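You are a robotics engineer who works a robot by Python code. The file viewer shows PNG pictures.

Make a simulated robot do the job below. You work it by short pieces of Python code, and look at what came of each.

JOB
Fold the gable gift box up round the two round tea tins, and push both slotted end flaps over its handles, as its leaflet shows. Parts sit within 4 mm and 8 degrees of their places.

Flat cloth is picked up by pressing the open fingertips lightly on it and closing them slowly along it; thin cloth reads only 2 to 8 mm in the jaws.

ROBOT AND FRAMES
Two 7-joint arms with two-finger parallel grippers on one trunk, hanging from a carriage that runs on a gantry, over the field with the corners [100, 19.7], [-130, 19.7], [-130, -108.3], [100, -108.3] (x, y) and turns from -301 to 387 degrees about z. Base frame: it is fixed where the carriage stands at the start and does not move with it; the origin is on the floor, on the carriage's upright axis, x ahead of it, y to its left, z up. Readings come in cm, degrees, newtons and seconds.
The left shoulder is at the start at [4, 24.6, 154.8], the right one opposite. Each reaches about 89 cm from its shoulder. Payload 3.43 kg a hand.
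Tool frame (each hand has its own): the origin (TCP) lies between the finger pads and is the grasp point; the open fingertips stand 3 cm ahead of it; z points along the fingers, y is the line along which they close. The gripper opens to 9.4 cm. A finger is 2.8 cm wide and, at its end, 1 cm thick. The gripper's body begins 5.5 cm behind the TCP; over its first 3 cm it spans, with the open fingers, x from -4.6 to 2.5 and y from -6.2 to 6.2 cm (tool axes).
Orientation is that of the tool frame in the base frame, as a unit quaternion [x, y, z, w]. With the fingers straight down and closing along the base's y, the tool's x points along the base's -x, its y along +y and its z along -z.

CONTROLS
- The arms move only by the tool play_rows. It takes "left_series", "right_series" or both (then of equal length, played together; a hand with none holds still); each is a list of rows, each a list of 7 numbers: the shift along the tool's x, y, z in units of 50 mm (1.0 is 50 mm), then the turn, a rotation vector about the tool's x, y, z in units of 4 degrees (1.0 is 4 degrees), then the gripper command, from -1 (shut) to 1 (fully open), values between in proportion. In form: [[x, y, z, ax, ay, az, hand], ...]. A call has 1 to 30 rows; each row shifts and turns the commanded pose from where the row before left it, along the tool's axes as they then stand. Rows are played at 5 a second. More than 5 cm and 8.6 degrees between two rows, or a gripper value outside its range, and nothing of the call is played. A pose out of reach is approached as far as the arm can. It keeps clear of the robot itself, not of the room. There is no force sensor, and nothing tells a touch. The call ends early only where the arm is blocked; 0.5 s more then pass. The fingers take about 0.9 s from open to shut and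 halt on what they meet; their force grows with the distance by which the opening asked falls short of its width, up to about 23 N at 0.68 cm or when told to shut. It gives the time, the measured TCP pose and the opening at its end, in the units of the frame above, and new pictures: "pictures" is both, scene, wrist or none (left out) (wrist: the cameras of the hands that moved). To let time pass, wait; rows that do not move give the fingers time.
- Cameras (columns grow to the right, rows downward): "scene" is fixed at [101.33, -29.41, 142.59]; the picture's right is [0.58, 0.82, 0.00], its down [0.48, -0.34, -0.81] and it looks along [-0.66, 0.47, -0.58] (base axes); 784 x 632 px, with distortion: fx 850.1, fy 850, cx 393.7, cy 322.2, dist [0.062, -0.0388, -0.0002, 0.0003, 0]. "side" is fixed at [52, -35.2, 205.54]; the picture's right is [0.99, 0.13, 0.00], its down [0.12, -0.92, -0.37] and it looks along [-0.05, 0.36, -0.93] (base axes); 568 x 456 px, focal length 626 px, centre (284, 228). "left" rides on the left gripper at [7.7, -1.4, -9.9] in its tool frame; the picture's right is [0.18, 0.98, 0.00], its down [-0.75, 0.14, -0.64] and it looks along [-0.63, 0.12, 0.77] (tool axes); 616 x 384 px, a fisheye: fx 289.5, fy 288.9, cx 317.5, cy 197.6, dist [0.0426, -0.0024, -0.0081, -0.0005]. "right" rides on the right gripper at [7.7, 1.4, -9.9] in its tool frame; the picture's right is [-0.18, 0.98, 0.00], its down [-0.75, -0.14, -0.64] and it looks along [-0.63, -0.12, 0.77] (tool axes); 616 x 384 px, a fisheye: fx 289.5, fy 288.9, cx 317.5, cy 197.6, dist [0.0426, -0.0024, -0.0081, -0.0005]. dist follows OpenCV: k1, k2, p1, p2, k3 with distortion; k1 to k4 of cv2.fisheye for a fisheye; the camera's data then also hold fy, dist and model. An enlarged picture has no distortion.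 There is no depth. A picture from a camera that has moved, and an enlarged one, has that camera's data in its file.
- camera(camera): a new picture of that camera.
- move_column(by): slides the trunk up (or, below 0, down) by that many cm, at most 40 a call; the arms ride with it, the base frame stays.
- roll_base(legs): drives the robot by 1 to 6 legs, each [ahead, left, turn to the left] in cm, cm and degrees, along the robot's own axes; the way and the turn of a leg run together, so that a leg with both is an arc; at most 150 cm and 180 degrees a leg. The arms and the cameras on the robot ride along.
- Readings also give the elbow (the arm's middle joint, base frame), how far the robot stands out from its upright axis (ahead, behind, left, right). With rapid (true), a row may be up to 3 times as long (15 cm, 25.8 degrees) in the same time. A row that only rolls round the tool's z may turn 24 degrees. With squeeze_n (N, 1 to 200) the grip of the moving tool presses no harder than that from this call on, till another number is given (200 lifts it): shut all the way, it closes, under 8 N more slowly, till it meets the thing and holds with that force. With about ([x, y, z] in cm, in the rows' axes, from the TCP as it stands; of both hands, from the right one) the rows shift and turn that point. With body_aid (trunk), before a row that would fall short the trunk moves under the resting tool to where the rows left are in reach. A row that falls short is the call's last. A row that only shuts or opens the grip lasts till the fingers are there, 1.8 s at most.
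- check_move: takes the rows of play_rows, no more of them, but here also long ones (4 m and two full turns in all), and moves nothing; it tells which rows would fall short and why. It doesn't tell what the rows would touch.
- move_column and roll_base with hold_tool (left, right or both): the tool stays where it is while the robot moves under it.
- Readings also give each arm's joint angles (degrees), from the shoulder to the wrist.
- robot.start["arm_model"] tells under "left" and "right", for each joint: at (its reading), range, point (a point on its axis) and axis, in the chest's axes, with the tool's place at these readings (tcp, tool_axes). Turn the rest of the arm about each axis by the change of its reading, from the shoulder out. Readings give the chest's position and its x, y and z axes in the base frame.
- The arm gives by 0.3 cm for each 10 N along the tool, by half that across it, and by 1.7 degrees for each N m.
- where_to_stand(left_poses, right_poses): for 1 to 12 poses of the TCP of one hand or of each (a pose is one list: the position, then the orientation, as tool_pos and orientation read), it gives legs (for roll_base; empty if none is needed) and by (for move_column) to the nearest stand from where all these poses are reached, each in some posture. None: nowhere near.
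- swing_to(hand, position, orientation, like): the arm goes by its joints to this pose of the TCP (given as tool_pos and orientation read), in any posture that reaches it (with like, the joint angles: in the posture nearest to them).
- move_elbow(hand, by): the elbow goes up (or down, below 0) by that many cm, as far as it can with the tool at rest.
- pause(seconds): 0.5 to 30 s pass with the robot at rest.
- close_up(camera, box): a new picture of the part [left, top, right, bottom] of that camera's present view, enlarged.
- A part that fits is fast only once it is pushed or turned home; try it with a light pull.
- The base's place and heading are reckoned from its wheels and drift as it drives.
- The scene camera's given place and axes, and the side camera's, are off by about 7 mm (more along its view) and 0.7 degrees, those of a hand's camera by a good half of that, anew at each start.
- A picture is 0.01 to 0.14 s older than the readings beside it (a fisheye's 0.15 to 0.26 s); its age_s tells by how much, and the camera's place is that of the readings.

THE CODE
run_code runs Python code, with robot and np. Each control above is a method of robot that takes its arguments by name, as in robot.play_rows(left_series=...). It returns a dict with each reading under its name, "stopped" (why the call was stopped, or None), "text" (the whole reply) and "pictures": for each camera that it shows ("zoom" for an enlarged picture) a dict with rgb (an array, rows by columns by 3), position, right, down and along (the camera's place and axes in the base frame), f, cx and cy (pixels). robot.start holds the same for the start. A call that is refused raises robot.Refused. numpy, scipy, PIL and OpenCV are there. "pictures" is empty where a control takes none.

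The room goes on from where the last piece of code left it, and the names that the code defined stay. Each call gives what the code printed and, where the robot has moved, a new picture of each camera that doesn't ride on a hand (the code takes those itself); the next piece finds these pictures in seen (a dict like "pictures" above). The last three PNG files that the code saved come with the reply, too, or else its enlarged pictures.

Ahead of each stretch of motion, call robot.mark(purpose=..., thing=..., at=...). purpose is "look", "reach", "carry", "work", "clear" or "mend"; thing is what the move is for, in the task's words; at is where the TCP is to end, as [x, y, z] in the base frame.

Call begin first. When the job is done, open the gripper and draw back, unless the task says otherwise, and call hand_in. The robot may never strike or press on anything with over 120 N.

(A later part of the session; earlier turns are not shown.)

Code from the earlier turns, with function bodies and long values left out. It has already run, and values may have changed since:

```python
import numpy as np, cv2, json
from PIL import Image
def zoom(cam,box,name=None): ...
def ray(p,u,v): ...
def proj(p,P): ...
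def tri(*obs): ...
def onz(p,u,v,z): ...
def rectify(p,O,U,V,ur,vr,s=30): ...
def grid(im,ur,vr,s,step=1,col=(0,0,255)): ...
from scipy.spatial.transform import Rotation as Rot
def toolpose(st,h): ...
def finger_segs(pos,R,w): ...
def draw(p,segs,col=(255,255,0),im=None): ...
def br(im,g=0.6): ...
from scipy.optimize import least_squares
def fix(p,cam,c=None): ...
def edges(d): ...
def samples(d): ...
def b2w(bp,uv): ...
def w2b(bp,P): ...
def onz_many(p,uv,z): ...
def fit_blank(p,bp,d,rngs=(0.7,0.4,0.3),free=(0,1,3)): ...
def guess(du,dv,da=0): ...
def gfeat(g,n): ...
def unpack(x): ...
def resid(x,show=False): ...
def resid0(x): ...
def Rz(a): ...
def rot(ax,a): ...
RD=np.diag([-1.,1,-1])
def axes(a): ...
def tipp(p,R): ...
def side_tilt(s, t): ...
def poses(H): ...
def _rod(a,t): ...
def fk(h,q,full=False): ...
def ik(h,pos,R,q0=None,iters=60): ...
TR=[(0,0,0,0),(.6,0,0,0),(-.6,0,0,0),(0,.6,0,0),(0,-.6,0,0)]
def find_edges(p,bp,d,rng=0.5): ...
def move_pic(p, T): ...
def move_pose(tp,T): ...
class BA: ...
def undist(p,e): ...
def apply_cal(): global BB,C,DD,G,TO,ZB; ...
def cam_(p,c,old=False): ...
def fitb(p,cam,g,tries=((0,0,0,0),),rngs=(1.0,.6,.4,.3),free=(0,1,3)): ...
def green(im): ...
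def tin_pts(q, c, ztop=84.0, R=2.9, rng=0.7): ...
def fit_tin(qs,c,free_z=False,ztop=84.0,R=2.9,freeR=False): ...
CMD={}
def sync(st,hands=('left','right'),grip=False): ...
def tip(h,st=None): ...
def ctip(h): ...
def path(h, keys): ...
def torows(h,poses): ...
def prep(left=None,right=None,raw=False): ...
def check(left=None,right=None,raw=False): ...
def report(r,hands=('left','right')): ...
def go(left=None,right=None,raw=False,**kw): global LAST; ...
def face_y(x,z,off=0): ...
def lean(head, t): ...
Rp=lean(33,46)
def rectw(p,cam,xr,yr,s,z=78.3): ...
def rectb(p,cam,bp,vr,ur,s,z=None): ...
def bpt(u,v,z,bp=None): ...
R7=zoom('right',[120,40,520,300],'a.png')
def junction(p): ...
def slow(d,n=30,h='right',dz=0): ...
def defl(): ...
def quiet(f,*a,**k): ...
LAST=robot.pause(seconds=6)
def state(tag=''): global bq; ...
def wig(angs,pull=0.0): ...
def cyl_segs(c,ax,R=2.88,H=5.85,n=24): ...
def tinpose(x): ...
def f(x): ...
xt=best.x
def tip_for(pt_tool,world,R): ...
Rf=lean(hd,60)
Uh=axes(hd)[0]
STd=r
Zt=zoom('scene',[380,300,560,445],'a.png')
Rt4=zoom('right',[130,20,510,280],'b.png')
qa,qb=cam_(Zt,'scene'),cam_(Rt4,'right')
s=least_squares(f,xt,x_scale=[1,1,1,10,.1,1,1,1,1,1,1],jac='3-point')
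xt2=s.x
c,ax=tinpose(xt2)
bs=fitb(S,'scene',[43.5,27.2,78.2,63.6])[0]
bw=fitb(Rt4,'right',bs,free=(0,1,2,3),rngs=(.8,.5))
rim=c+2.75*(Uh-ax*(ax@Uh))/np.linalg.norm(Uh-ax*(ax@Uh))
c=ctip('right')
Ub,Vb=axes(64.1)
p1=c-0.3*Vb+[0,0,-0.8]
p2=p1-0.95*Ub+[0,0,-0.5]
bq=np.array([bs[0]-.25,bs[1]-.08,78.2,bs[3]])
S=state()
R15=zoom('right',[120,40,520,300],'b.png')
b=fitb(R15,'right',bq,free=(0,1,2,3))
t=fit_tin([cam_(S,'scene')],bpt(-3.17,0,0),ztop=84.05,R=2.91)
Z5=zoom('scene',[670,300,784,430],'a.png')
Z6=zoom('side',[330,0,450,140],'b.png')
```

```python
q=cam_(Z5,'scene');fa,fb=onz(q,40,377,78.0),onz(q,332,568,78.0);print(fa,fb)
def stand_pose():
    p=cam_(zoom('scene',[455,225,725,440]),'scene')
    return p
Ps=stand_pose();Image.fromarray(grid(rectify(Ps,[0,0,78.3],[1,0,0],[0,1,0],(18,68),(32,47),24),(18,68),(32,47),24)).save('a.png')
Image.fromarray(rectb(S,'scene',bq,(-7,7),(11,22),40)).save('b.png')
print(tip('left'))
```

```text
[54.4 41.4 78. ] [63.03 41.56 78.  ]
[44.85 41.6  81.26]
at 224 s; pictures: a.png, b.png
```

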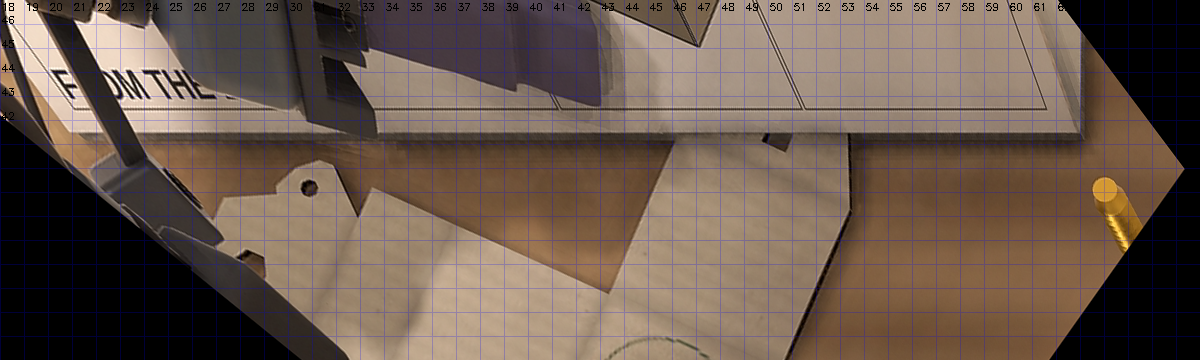

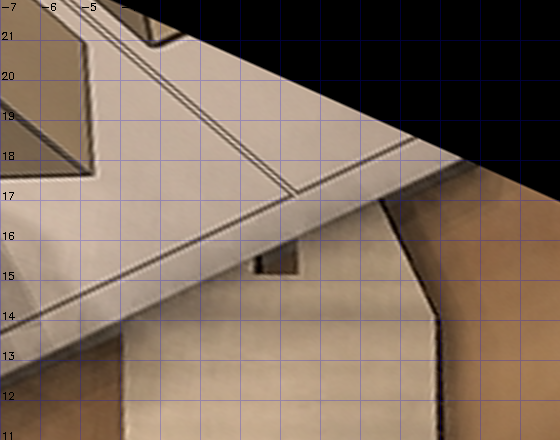

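```python
sync(LAST);bq=b[0].copy();bq[2]=78.2
bq[:2]+=[0.12,-0.03];bq[3]+=0.5
robot.mark(purpose='mend',thing='gift box blank',at=list(bpt(-8.6,0,81)))
Rq=Rz(bq[3])@RD;g=bpt(-8.6,0,77.95)
r=go(right=[(2,g+[0,0,.6],Rq,9.4),(4,g,Rq,9.4),(6,None,None,8.2),(10,None,None,6.5),(12,None,None,6.5)],
     left=[(6,[42.6,41.6,81.3],None,0),(10,[41.5,42.2,81.3],None,0)])
assert 7.4<r['right_gripper_width']<7.8
J=np.array([50.3,41.2,78.2])
def defl():
    R=CMD['right'][1];return -(toolpose(LAST,'right')[0]-CMD['right'][0])@R[:,0]
def wig2(angs,pulls):
    p,R,w=CMD['right'];out=[];ub=R[:,0]*[1,1,0];ub/=np.linalg.norm(ub)
    for a,d in zip(angs,pulls):
        Q=Rz(a);out.append((J+Q@(p+ub*d-J),Q@R,w))
    return go(right=out,raw=True)
n=30;r=wig2(np.linspace(0,8,n+1)[1:],np.interp(np.arange(1,n+1),[0,8,30],[0,2.1,2.35]));report(r,['left']);print(defl())
bq=np.array([*(J[:2]-17*axes(73)[0][:2]),78.2,73])
S=state();Image.fromarray(rectb(S,'scene',bq,(-7,7),(11,22),40)).save('a.png')
```

```text
t 226.5 stopped None chest [22.67, -16.0, 146.77]
left tip [41.79 42.2  81.32] err [ 0.29 -0.    0.02] rot err [-0.17 -0.1   0.19] w 0.0 q [16.2, -5.5, 2.6, 46.8, -18.8, -21.6, -19.6]
right tip [40.5  19.33 78.15] err [0.21 0.07 0.2 ] rot err [-0.07 -0.32  0.51] w 7.56 q [9.5, -7.7, -33.9, 59.5, 3.8, -71.6, 28.3]
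t 232.8 stopped None chest [22.65, -15.98, 146.77]
right tip [42.95 16.71 78.07] err [0.2  0.8  0.12] rot err [ 1.44 -0.21 -0.72] w 7.59 q [4.7, -2.3, -32.9, 68.2, -0.3, -72.0, 23.7]
t 232.8 stopped None chest [22.65, -15.98, 146.77]
left tip [41.49 41.58 81.22] err [-0.01 -0.58 -0.06] rot err [-0.78  0.04 -0.31] w 0.0 q [15.5, -5.5, 2.6, 47.9, -19.4, -22.5, -19.2]
0.8272117484147076
 blank [45.89 25.77 78.3  72.97] 149 0.03 grip at [-9.52 -0.15]
at 233 s; pictures: scene, side, a.png
```

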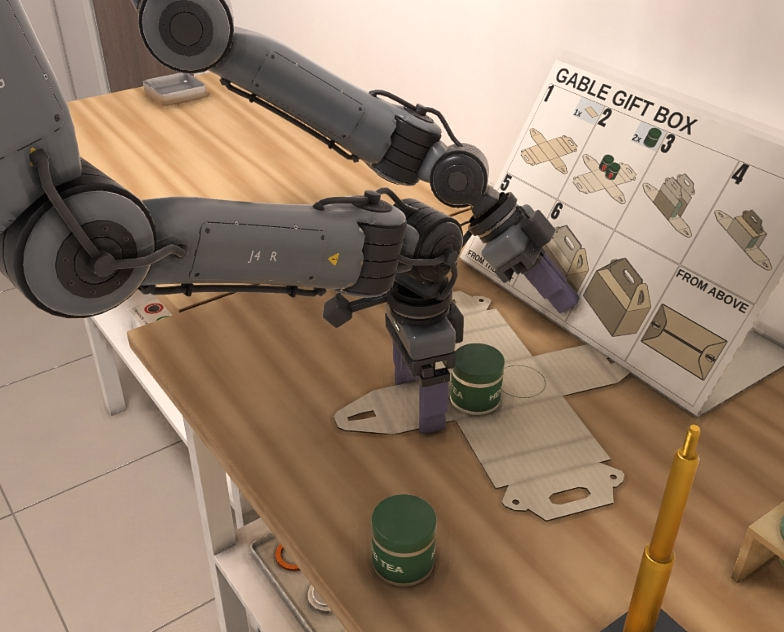

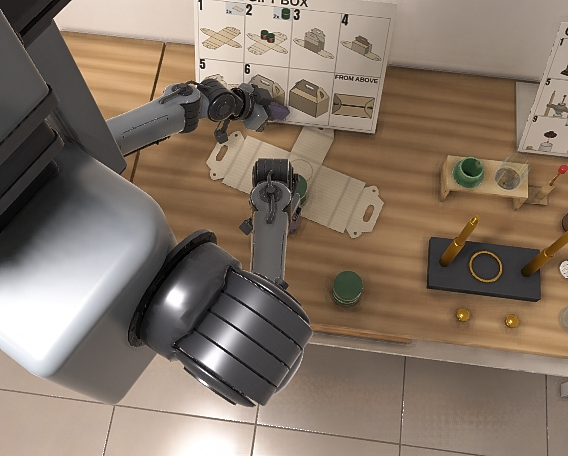

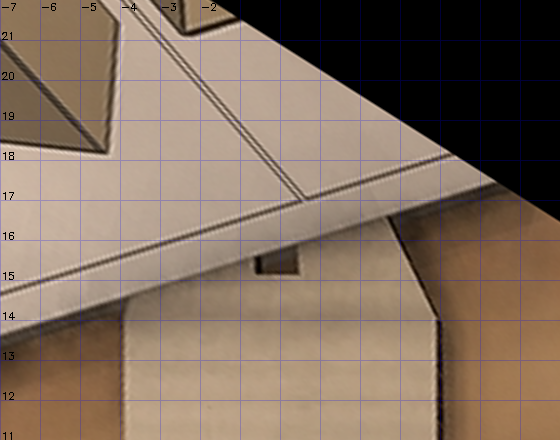

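```python
J=np.array([50.5,42.0,78.2])
for i in range(2):
    r=quiet(wig2,np.linspace(0,3,n+1)[1:],np.linspace(0,.22,n+1)[1:]);report(r);print(defl())
bq=np.array([*(J[:2]-17.2*axes(79)[0][:2]),78.2,79])
S=state();Image.fromarray(rectb(S,'scene',bq,(-7,7),(11,22),40)).save('a.png')
```

```text
t 240.9 stopped None chest [22.65, -15.98, 146.77]
left tip [41.6  41.66 81.3 ] err [ 0.1  -0.51  0.02] rot err [-0.68  0.07 -0.26] w 0.0 q [15.6, -5.5, 2.6, 47.8, -19.3, -22.4, -19.3]
right tip [44.28 15.82 78.04] err [0.2  0.52 0.09] rot err [ 1.13 -0.14 -0.54] w 7.61 q [3.8, -1.0, -31.0, 70.0, -3.1, -72.7, 21.1]
0.5509512388879793
t 247.1 stopped None chest [22.65, -16.0, 146.77]
left tip [41.66 41.7  81.32] err [ 0.15 -0.47  0.03] rot err [-0.51 -0.15 -0.22] w 0.0 q [15.8, -5.5, 2.6, 47.5, -19.3, -22.2, -19.3]
right tip [45.43 15.12 78.02] err [-0.03  0.33  0.07] rot err [ 1.19 -0.36 -0.03] w 7.62 q [3.4, 0.4, -30.1, 71.1, -5.4, -72.8, 18.9]
0.32286115398183685
 blank [47.6  25.58 78.3  79.44] 143 0.04 grip at [-10.68  -0.22]
at 247 s; pictures: scene, side, a.png
```

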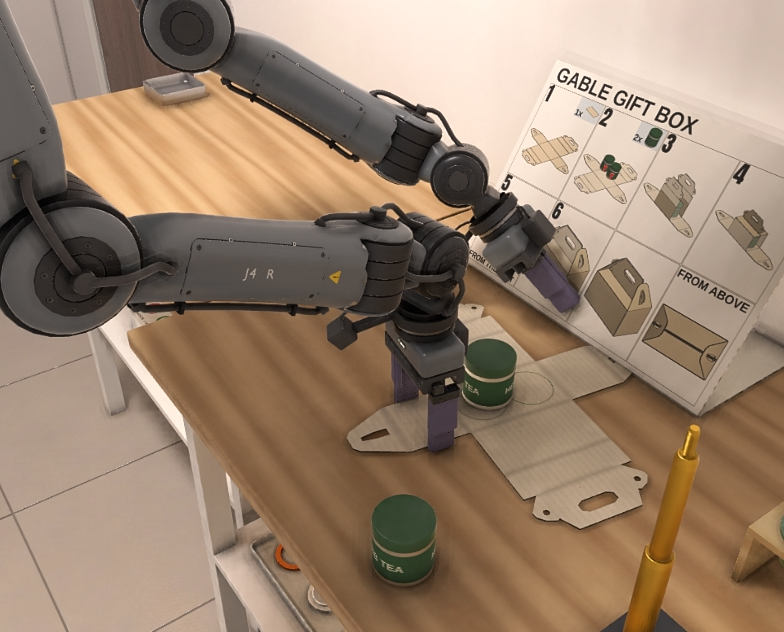

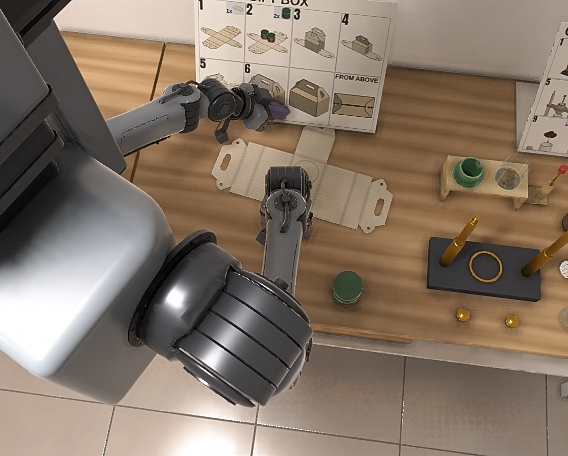

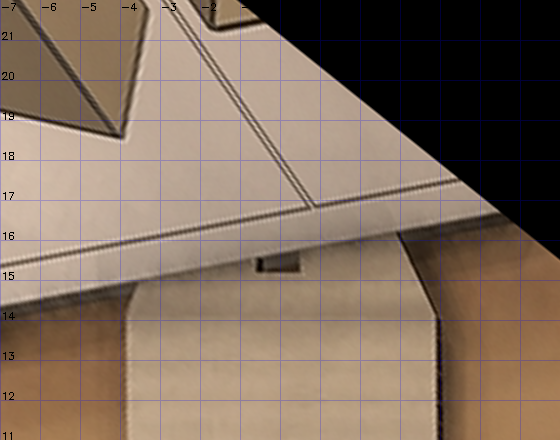

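```python
J=np.array([50.5,41.8,78.2]);n=20
robot.mark(purpose='mend',thing='gift box blank',at=[39.0,11.8,81])
r=wig2(-13*(1-np.cos(np.linspace(0,np.pi,n+1)[1:]))/2,np.linspace(0,.15,n+1)[1:]);report(r,['left'])
c=ctip('right');print(c,r['right_gripper_width'])
assert r['right_gripper_width']>7.3
r=go(right=[(12,c+[-0.5,-4.2,0],None,6.5)],left=[(9,[42.8,36.2,81.3],None,0),(12,[43.0,36.0,81.3],None,0)])
bq=np.array([43.3,21.5,78.2,66.3]);S=state();Image.fromarray(rectb(S,'scene',bq,(-7,7),(11,22),40)).save('a.png')
Ps=stand_pose();Image.fromarray(grid(rectify(Ps,[0,0,78.3],[1,0,0],[0,1,0],(18,68),(30,45),24),(18,68),(30,45),24)).save('b.png')
```

```text
t 251.6 stopped None chest [22.61, -16.16, 146.72]
right tip [40.1  16.11 77.96] err [ 0.68 -0.32  0.01] rot err [ 0.13 -0.19  0.59] w 7.61 q [4.4, -4.5, -35.7, 67.0, 4.6, -73.1, 27.6]
t 251.6 stopped None chest [22.61, -16.16, 146.72]
left tip [41.57 41.89 81.38] err [ 0.07 -0.29  0.09] rot err [-0.41  0.1  -0.  ] w 0.0 q [15.4, -5.4, 2.6, 48.3, -18.9, -22.5, -19.3]
[39.41 16.42 77.95] 7.61
t 255.0 stopped None chest [22.74, -16.02, 146.72]
left tip [42.94 36.1  81.36] err [-0.05  0.09  0.06] rot err [ 0.13 -0.01  0.32] w 0.0 q [6.5, -9.0, -1.0, 58.6, -14.3, -23.8, -20.3]
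right tip [39.09 12.11 77.98] err [ 0.17 -0.13  0.03] rot err [ 0.38 -0.16  0.18] w 7.58 q [-1.7, -0.8, -37.9, 75.0, 6.3, -73.9, 28.4]
 blank [43.69 22.15 78.3  66.77] 167 0.026 grip at [-11.05  -0.27]
at 257 s; pictures: scene, side, a.png, b.png
```

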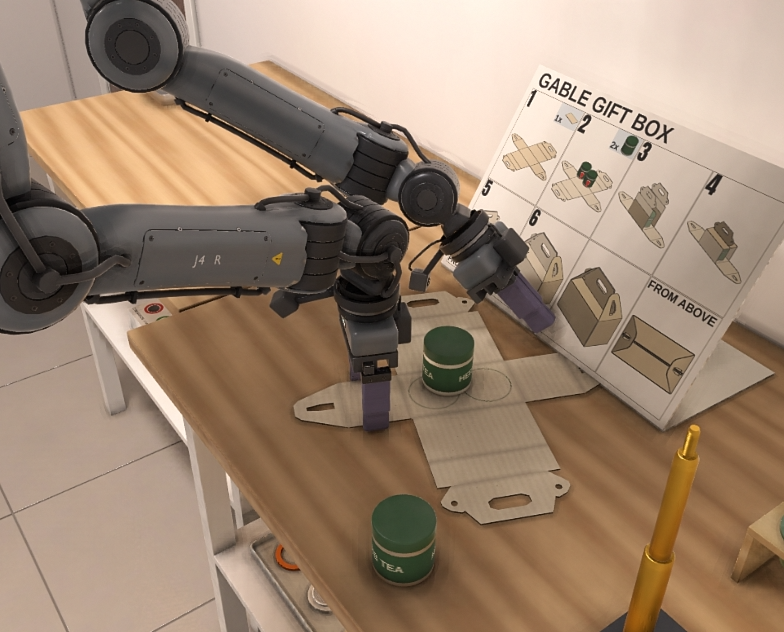

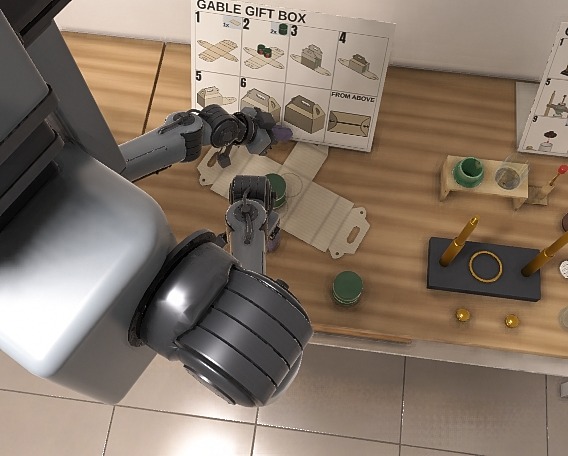

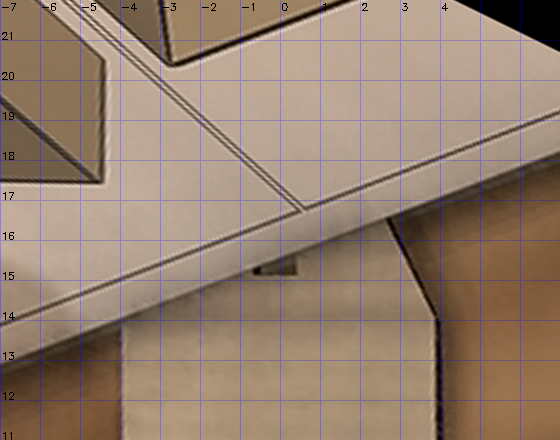

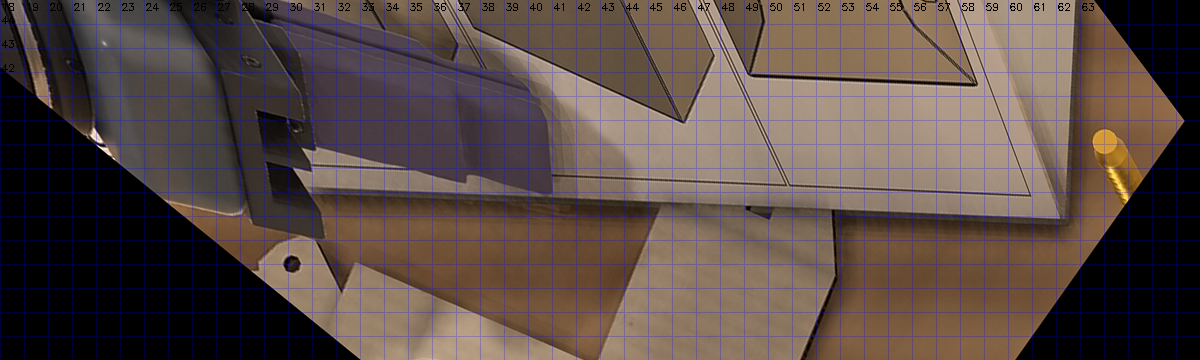

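```python
sync(LAST);c=ctip('right');g=bpt(-10.2,0,0)-[.15,0,0]
robot.mark(purpose='mend',thing='gift box blank',at=[g[0],g[1],81.2])
r=go(right=[(3,c,None,8.5),(6,[g[0],g[1],79.0],None,8.5),(9,None,None,5.0),(10,None,None,5.0),(13,[g[0],g[1],78.1],None,5.0),(19,[g[0],g[1],76.75],None,5.0)],
     left=[(12,[43.5,37.3,81.3],None,0)])
S=state()
```

```text
t 261.8 stopped None chest [22.73, -16.2, 146.72]
left tip [43.78 37.31 81.33] err [0.28 0.01 0.03] rot err [-0.13  0.07 -0.03] w 0.0 q [9.3, -8.7, -0.8, 55.2, -14.4, -23.1, -20.1]
right tip [39.47 12.7  78.16] err [-0.03 -0.05  1.41] rot err [-0.6   0.29  0.1 ] w 5.01 q [-0.6, -1.6, -36.9, 73.8, 5.8, -74.3, 27.9]
 blank [43.68 22.11 78.3  66.96] 164 0.047 grip at [-10.31  -0.19]
at 262 s; pictures: scene, side, 175_zoom.png
```

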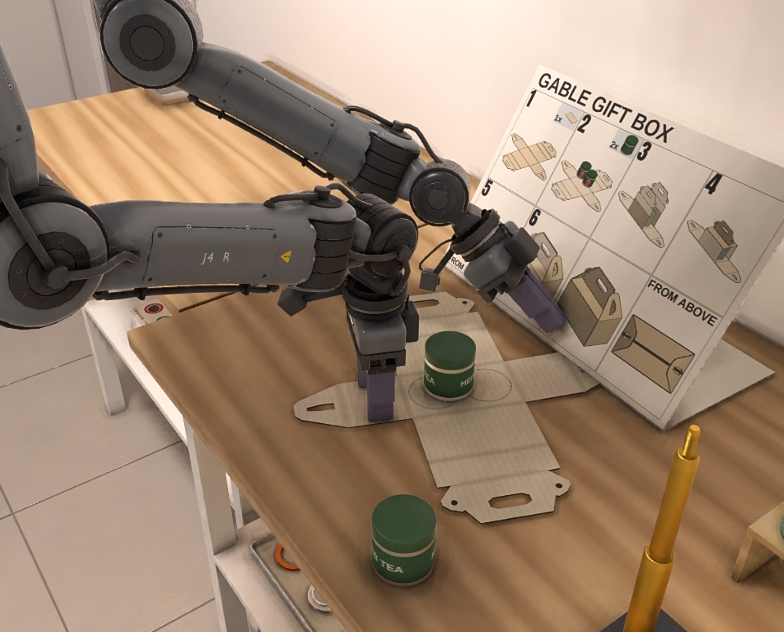

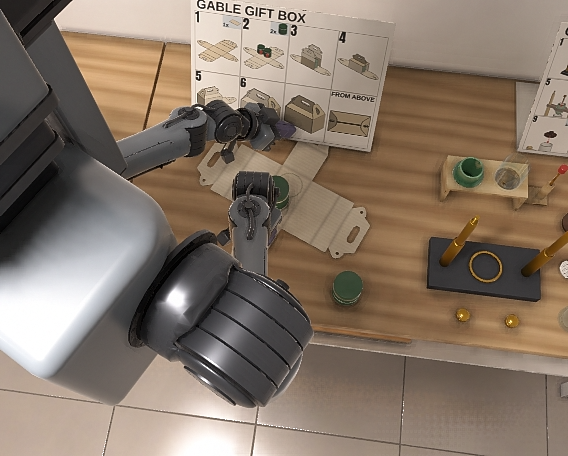

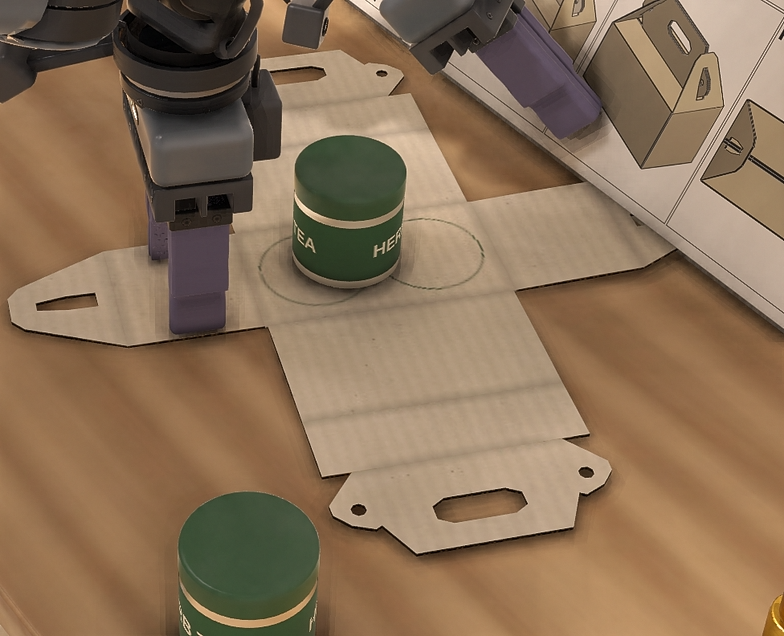

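```python
du=axes(68)[0]
def ldef(): return -(toolpose(LAST,'left')[0]-CMD['left'][0])@du
def lrot(): return np.degrees(Rot.from_matrix(toolpose(LAST,'left')[1]@CMD['left'][1].T).as_rotvec())
def edge_u(S,bp):
    U_,V_=axes(bp[3]);us=np.arange(13,22,.03);out=[]
    return rectb(S,'scene',bp,(-5,5),(12,22),36)
robot.mark(purpose='mend',thing='leaflet',at=list(np.array([45.5,42.3,81.3])-3*Rp[:,2]))
ims=[edge_u(S,bq)]
r=slow(du*1.9,h='left');report(r,['right']);S=state();ims.append(edge_u(S,bq))
r=slow(du*float(np.clip(0.3+1.3-ldef(),0.1,0.9)),h='left');report(r,['right']);S=state();ims.append(edge_u(S,bq))
Image.fromarray(np.hstack(ims)).save('a.png')
```

```text
t 267.9 stopped None chest [22.61, -16.18, 146.81]
left tip [44.08 38.05 81.19] err [-0.14 -0.94 -0.08] rot err [-1.29  0.2  -0.76] w 0.0 q [12.1, -8.4, -0.4, 51.9, -15.5, -23.6, -19.4]
t 267.9 stopped None chest [22.61, -16.18, 146.81]
right tip [39.51 13.34 78.23] err [0.   0.54 1.48] rot err [ 0.45  0.16 -0.25] w 4.95 q [-0.2, -1.9, -36.8, 73.3, 5.8, -73.3, 28.0]
 blank [43.9  22.64 78.3  66.19] 165 0.039 grip at [-10.27  -0.26]
t 276.0 stopped None chest [22.62, -16.17, 146.81]
left tip [44.21 38.51 81.18] err [-0.25 -1.1  -0.08] rot err [-1.46  0.41 -0.81] w 0.0 q [13.1, -8.3, -0.4, 50.6, -15.6, -23.5, -19.4]
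t 276.0 stopped None chest [22.62, -16.17, 146.81]
right tip [39.33 13.58 78.27] err [-0.16  0.77  1.52] rot err [0.61 0.53 0.1 ] w 4.95 q [-0.1, -2.0, -36.4, 73.2, 5.4, -73.2, 27.7]
 blank [43.98 22.9  78.3  65.92] 164 0.034 grip at [-10.4   -0.44]
at 276 s; pictures: scene, side, a.png
```

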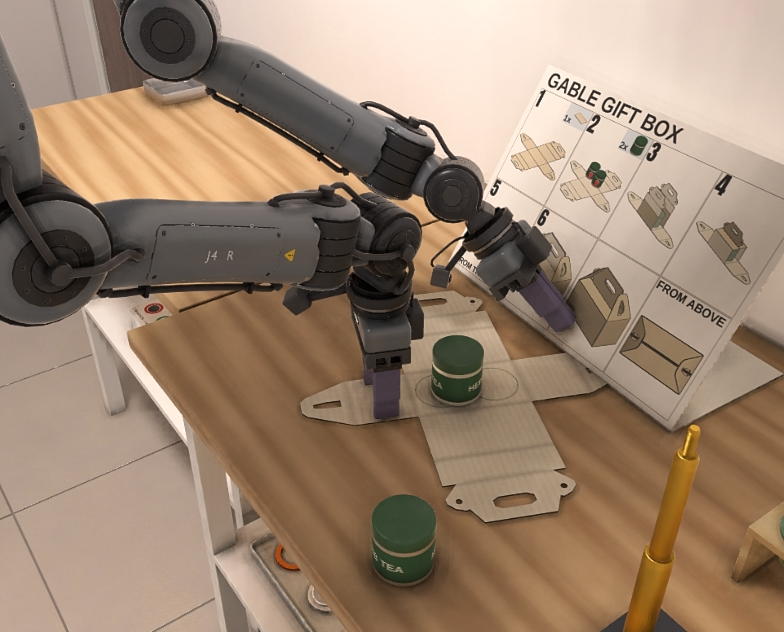

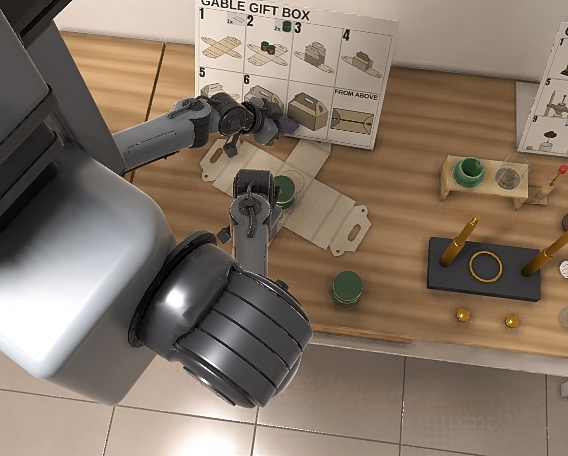

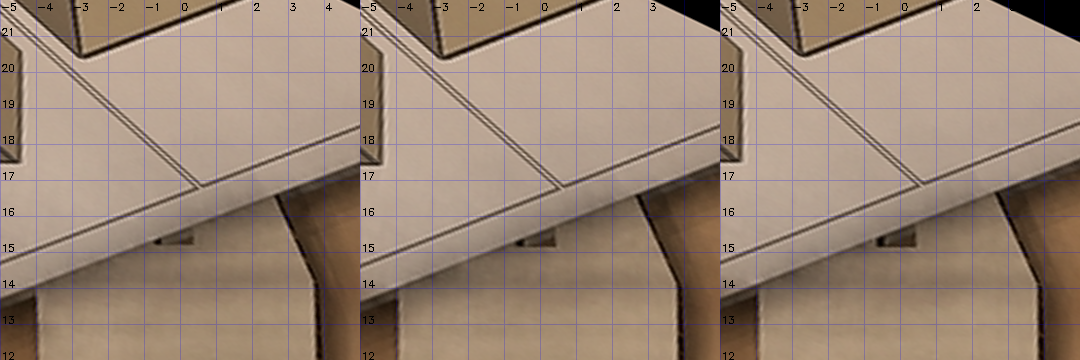

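```python
ims=[]
for i in range(3):
    d=float(np.clip(0.35+(1.7-ldef())*1.0,0.1,1.1))
    r=quiet(slow,du*d,h='left');print(round(d,2),r['stopped'],'ldef',round(ldef(),2),lrot(),tip('left'),'right err',toolpose(r,'right')[0]-CMD['right'][0])
    S=state();ims.append(edge_u(S,bq))
    if r['stopped']: break
Image.fromarray(np.hstack(ims)).save('a.png')
```

```text
0.94 None ldef 1.17 [-1.69  0.39 -1.17] [44.7  39.24 81.23] right err [0.13 0.84 1.36]
 blank [44.17 23.38 78.3  65.36] 166 0.033 grip at [-10.73  -0.08]
0.88 None ldef 1.15 [-1.56  0.48 -1.25] [45.11 40.06 81.15] right err [0.2  0.91 1.56]
 blank [44.36 23.99 78.3  64.97] 170 0.034 grip at [-11.26   0.12]
0.9 None ldef 1.38 [-1.83 -0.09 -1.45] [45.47 40.62 81.24] right err [0.17 0.91 1.46]
 blank [44.52 24.3  78.3  64.63] 176 0.032 grip at [-11.61   0.15]
at 301 s; pictures: scene, side, a.png
```

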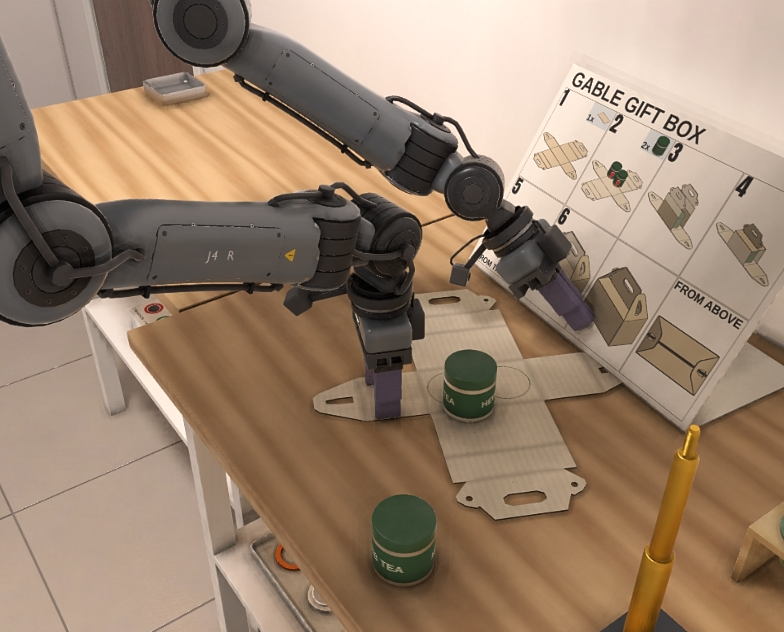

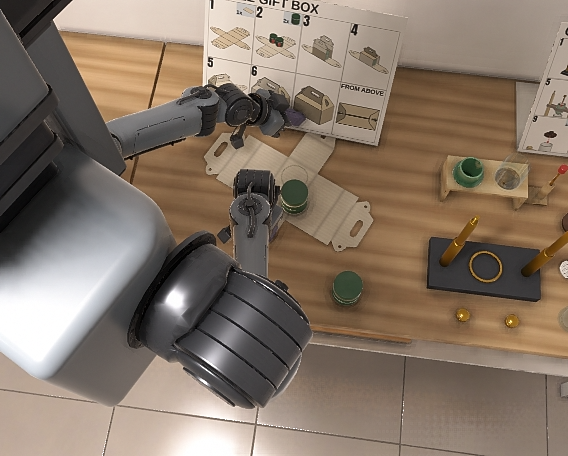

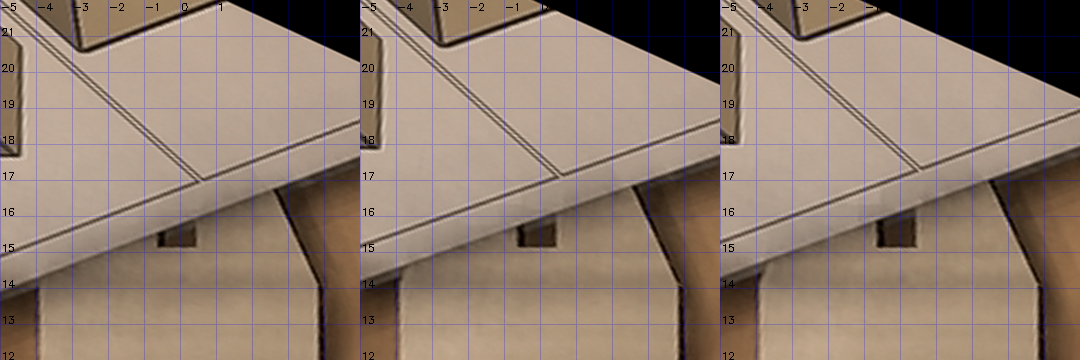

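```python
b7=fitb(R7,'right',[45.43,25.78,78.33,65.93],free=(0,1,2,3))[0]
a=rectb(R7,'right',b7,(-5,5),(-20.5,-12),60)
b15=fitb(R15,'right',[43.76,27.09,78.23,64.65],free=(0,1,2,3))[0]
a2=rectb(R15,'right',b15,(-5,5),(-20.5,-12),60)
Image.fromarray(np.hstack([a,a2])).save('a.png')
Zs=zoom('scene',[670,395,710,435]);Image.fromarray(br(Zs['rgb'],.7)).save('b.png')
La=zoom('left',[215,90,295,150]);Image.fromarray(br(La['rgb'],.7)).save('c.png')
```

```text
at 304 s; pictures: a.png, b.png, c.png
```

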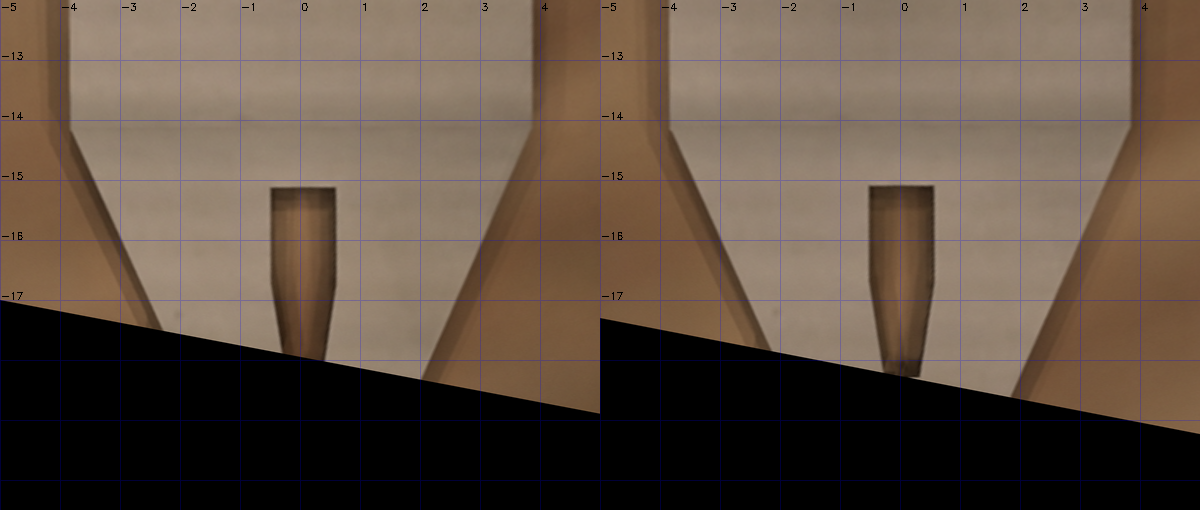

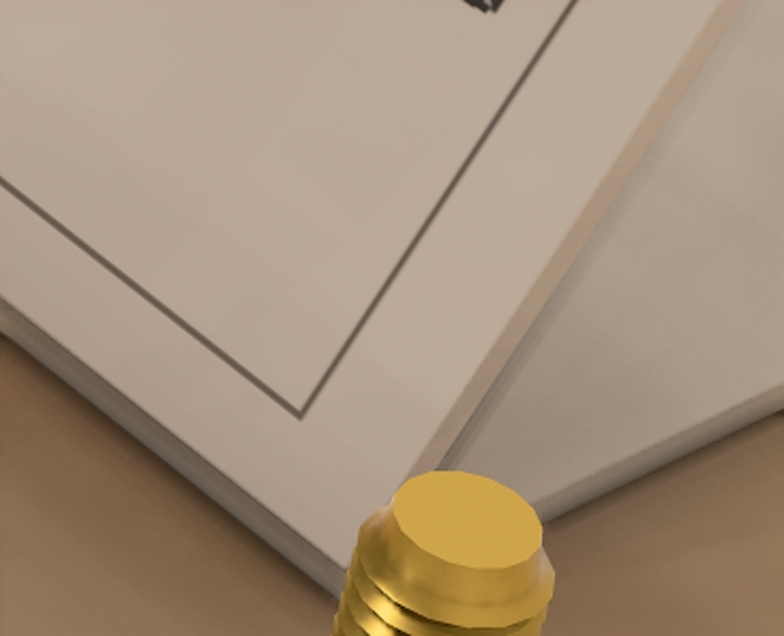

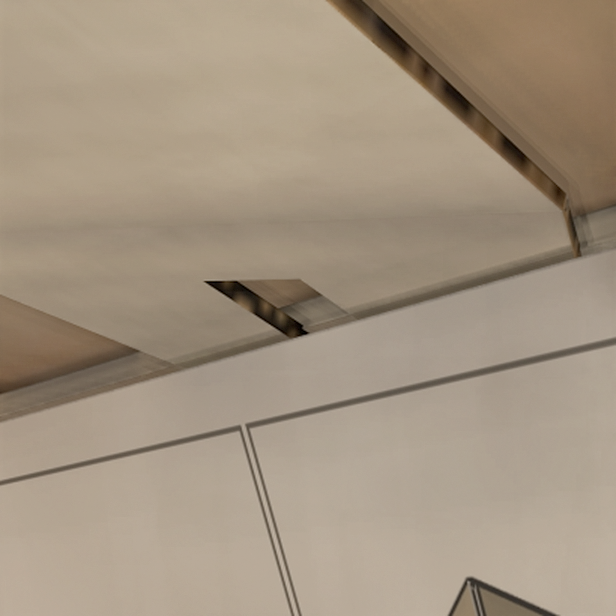

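```python
m=tip('right');cl=tip('left')
bq[2]=78.2;Rl=Rz(bq[3])@RD
h=bpt(0,-19.63,80.0)-[.2,0,0]
kl=[(4,cl-0.6*du+[0,0,.1],None,0),(9,cl+[-6,-4.5,3],lean(42,32),1.0),(17,h+[0.8,0,2.0],lean(62,4),2.0),(21,h,Rl,2.0)]
kr=[(4,[m[0]-.05,m[1]-.15,77.0],None,5.0),(8,[m[0]-.05,m[1]-.15,77.7],None,5.0)]
check(left=kl,right=kr)
robot.mark(purpose='reach',thing='gift box side flap',at=list(h+[0,0,1.2]))
r=go(left=kl,right=kr);STe=r
S=state();L8=zoom('left',[200,60,440,260],'a.png')
b=fitb(L8,'left',bq,TR,free=(0,1,2,3));print(b[0],len(b[1]),b[2],w2b(b[0],tip('left')))
Image.fromarray(S['rgb']).save('b.png')
```

```text
left_series 21 max step 1.8 turn 5.2
right_series 21 max step 0.3 turn 0.0
every row is in reach
t 312.1 stopped None chest [22.72, -16.21, 146.93]
left tip [26.9  33.11 80.05] err [0.33 0.4  0.05] rot err [ 0.04  0.16 -0.05] w 2.0 q [8.1, -5.2, -6.1, 67.4, 17.7, -75.5, -8.8]
right tip [39.65 13.85 78.15] err [0.02 0.28 0.45] rot err [-0.32  0.07 -0.  ] w 5.02 q [0.5, -2.3, -36.6, 72.3, 5.6, -74.0, 27.8]
 blank [44.67 24.56 78.3  64.37] 178 0.039 grip at [-11.82   0.1 ]
[44.6  24.46 78.16 64.37] 30 0.002264351104360074 [[  0.14 -19.7 ]]
at 312 s; pictures: scene, side, a.png, b.png
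```

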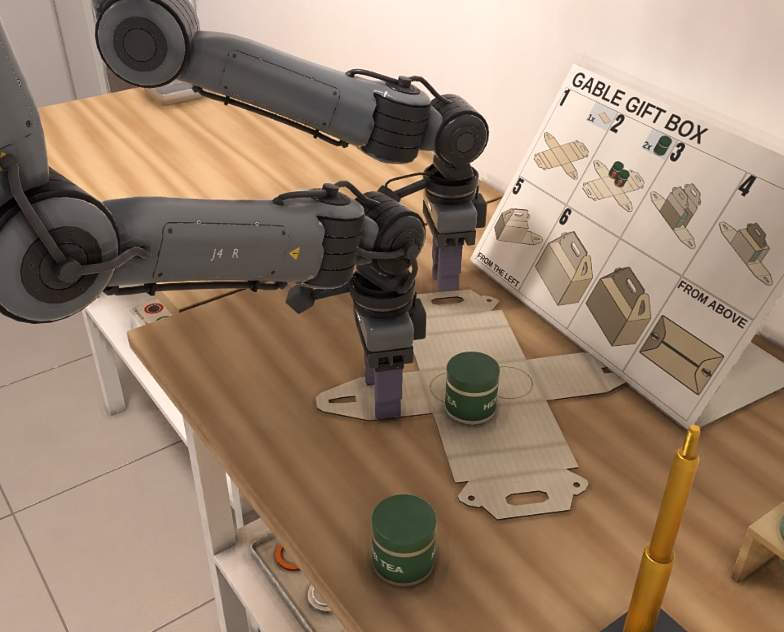

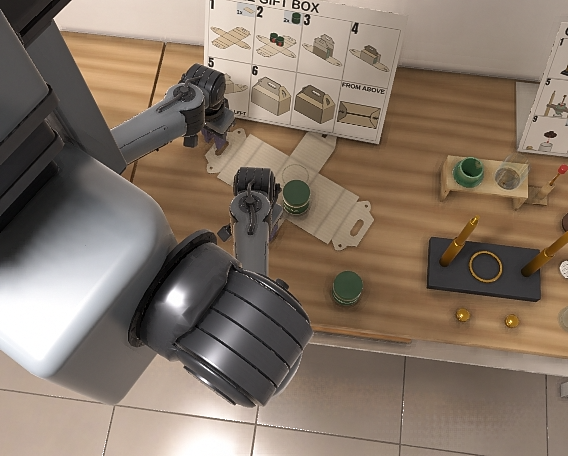

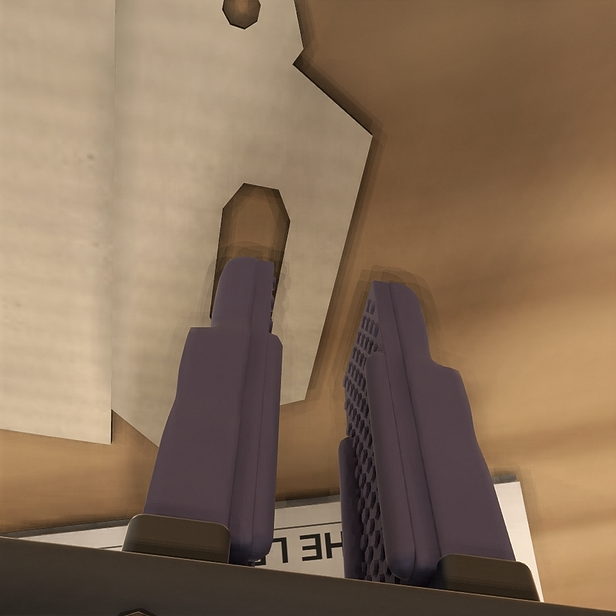

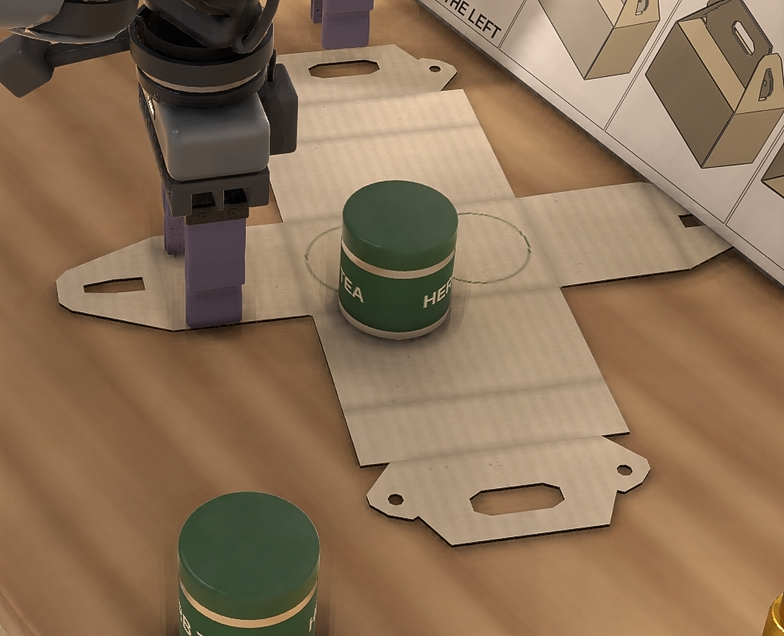

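```python
sync(LAST,['left']);bl=b[0].copy()
def flap_pose(bp,s,phi,psi,zc=78.07,dr=0.0):
    U_,V_=axes(bp[3]);f,p=np.radians(phi),np.radians(psi)
    v=3.87+(10.95+dr)*np.cos(f)+4.81*np.cos(p);z=zc+(10.95+dr)*np.sin(f)+4.81*np.sin(p)
    R=rot(U_,-s*psi)@Rz(bp[3])@RD
    return np.array([bp[0],bp[1],z])+s*v*V_+0.09*R[:,2],R
g=bpt(0,-19.63,77.85,bl)
r=go(left=[(5,g,Rz(bl[3])@RD,2.0),(6,g,None,2.0),(9,g,None,0.5),(11,g,None,0.5)])
L9=zoom('left',[200,60,440,260],'a.png')
assert 1.0<r['left_gripper_width']<1.5
robot.mark(purpose='work',thing='gift box side flap',at=list(flap_pose(bl,-1,60,30)[0]+[1.4,-.6,2.6]))
r=go(left=[(3,*flap_pose(bl,-1,5,3),0.5),(6,*flap_pose(bl,-1,14,9),0.5),(9,*flap_pose(bl,-1,20,13),0.5)])
L10=zoom('left',[200,60,440,260],'b.png');Sx=zoom('scene',[370,200,570,400],'c.png')
```

```text
t 315.2 stopped None chest [22.7, -16.2, 146.93]
left tip [26.84 33.09 78.05] err [-0.06  0.13  0.2 ] rot err [-0.   -0.    0.06] w 1.26 q [9.5, -5.9, -4.4, 62.1, 16.2, -71.5, -8.5]
t 317.3 stopped None chest [22.72, -16.2, 146.93]
left tip [27.4  32.79 82.76] err [-0.18  0.17 -0.05] rot err [0.03 0.23 0.14] w 1.26 q [12.2, 2.0, -29.5, 67.6, 31.6, -82.9, -1.4]
at 317 s; pictures: scene, side, a.png, b.png, c.png
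```

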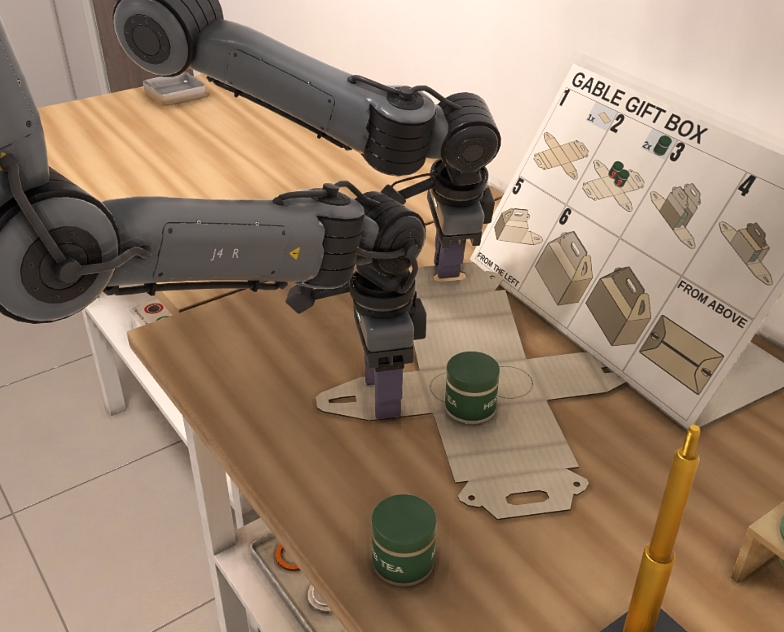

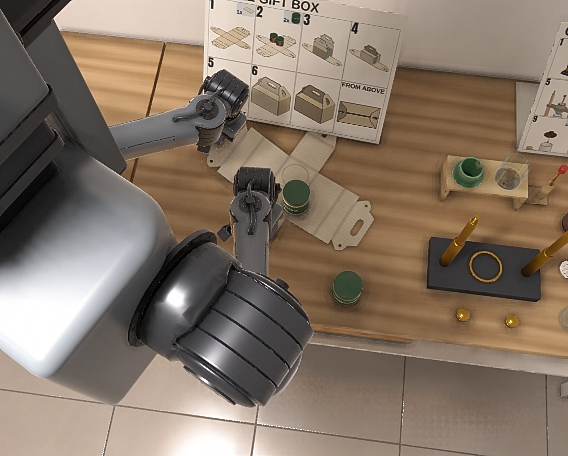

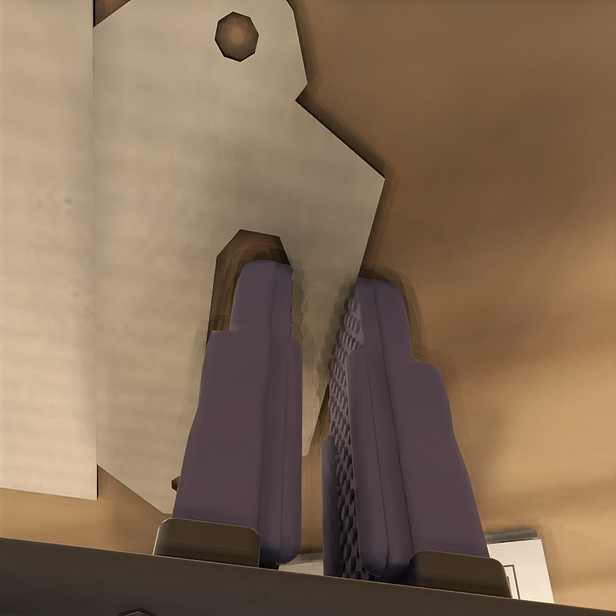

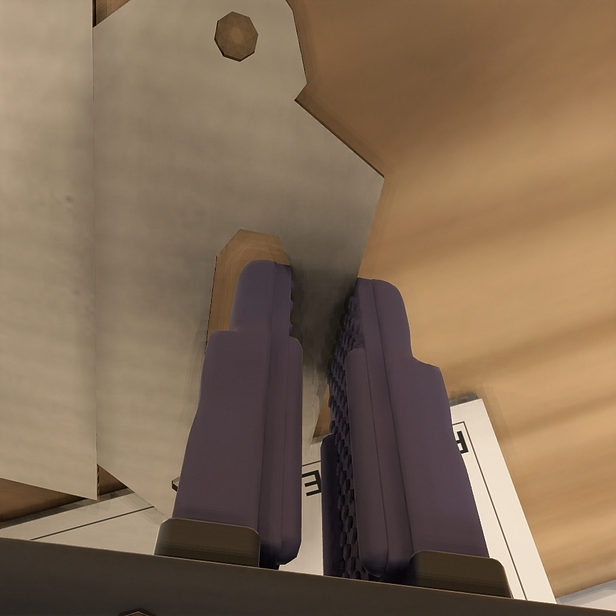

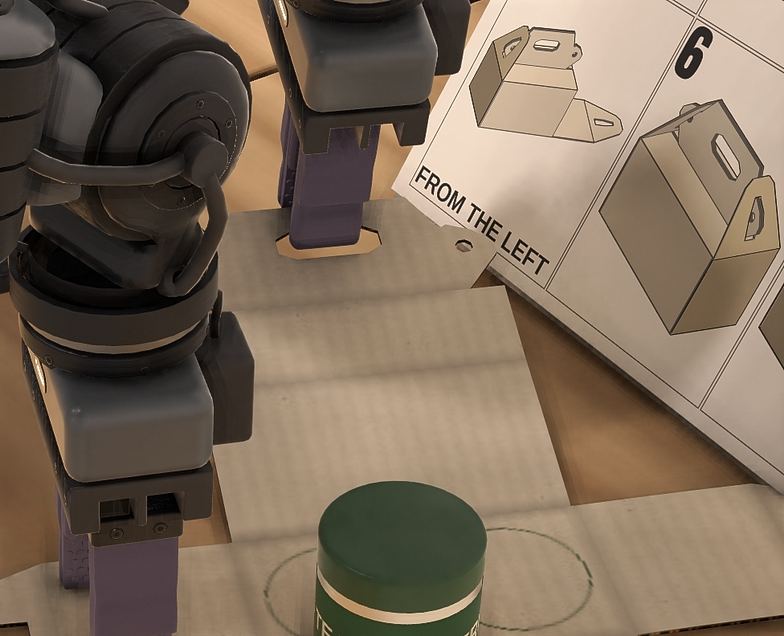

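```python
k=[(4,*flap_pose(bl,-1,33,19),0.5),(8,*flap_pose(bl,-1,50,26),0.5),(13,*flap_pose(bl,-1,66,31),0.5)]
check(left=k)
r=go(left=k)
Sa=zoom('scene',[370,200,570,400],'a.png')
p,R=k[-1][1:3]
robot.mark(purpose='clear',thing='gift box side flap',at=list(p-5*R[:,2]))
r=go(left=[(2,p,R,2.0),(3,p,R,2.0),(6,p-2.0*R[:,2],R,2.0)])
Sb=zoom('scene',[370,200,570,400],'b.png');L11=robot.camera(camera='left')['pictures']['left'];Image.fromarray(L11['rgb']).save('c.png')
```

```text
left_series 13 max step 1.0 turn 2.0
every row is in reach
t 320.0 stopped None chest [22.72, -16.19, 146.93]
left tip [32.76 30.16 90.24] err [-0.61  0.31 -0.22] rot err [-0.45 -0.71 -0.15] w 0.58 q [28.0, 3.8, -62.7, 65.0, 39.2, -105.3, 14.0]
t 322.1 stopped None chest [22.73, -16.2, 146.93]
left tip [33.76 29.72 91.98] err [-0.54  0.32 -0.19] rot err [-0.45 -0.71 -0.15] w 2.05 q [29.5, 3.9, -64.4, 67.1, 39.2, -108.5, 14.9]
at 322 s; pictures: scene, side, a.png, b.png, c.png
```

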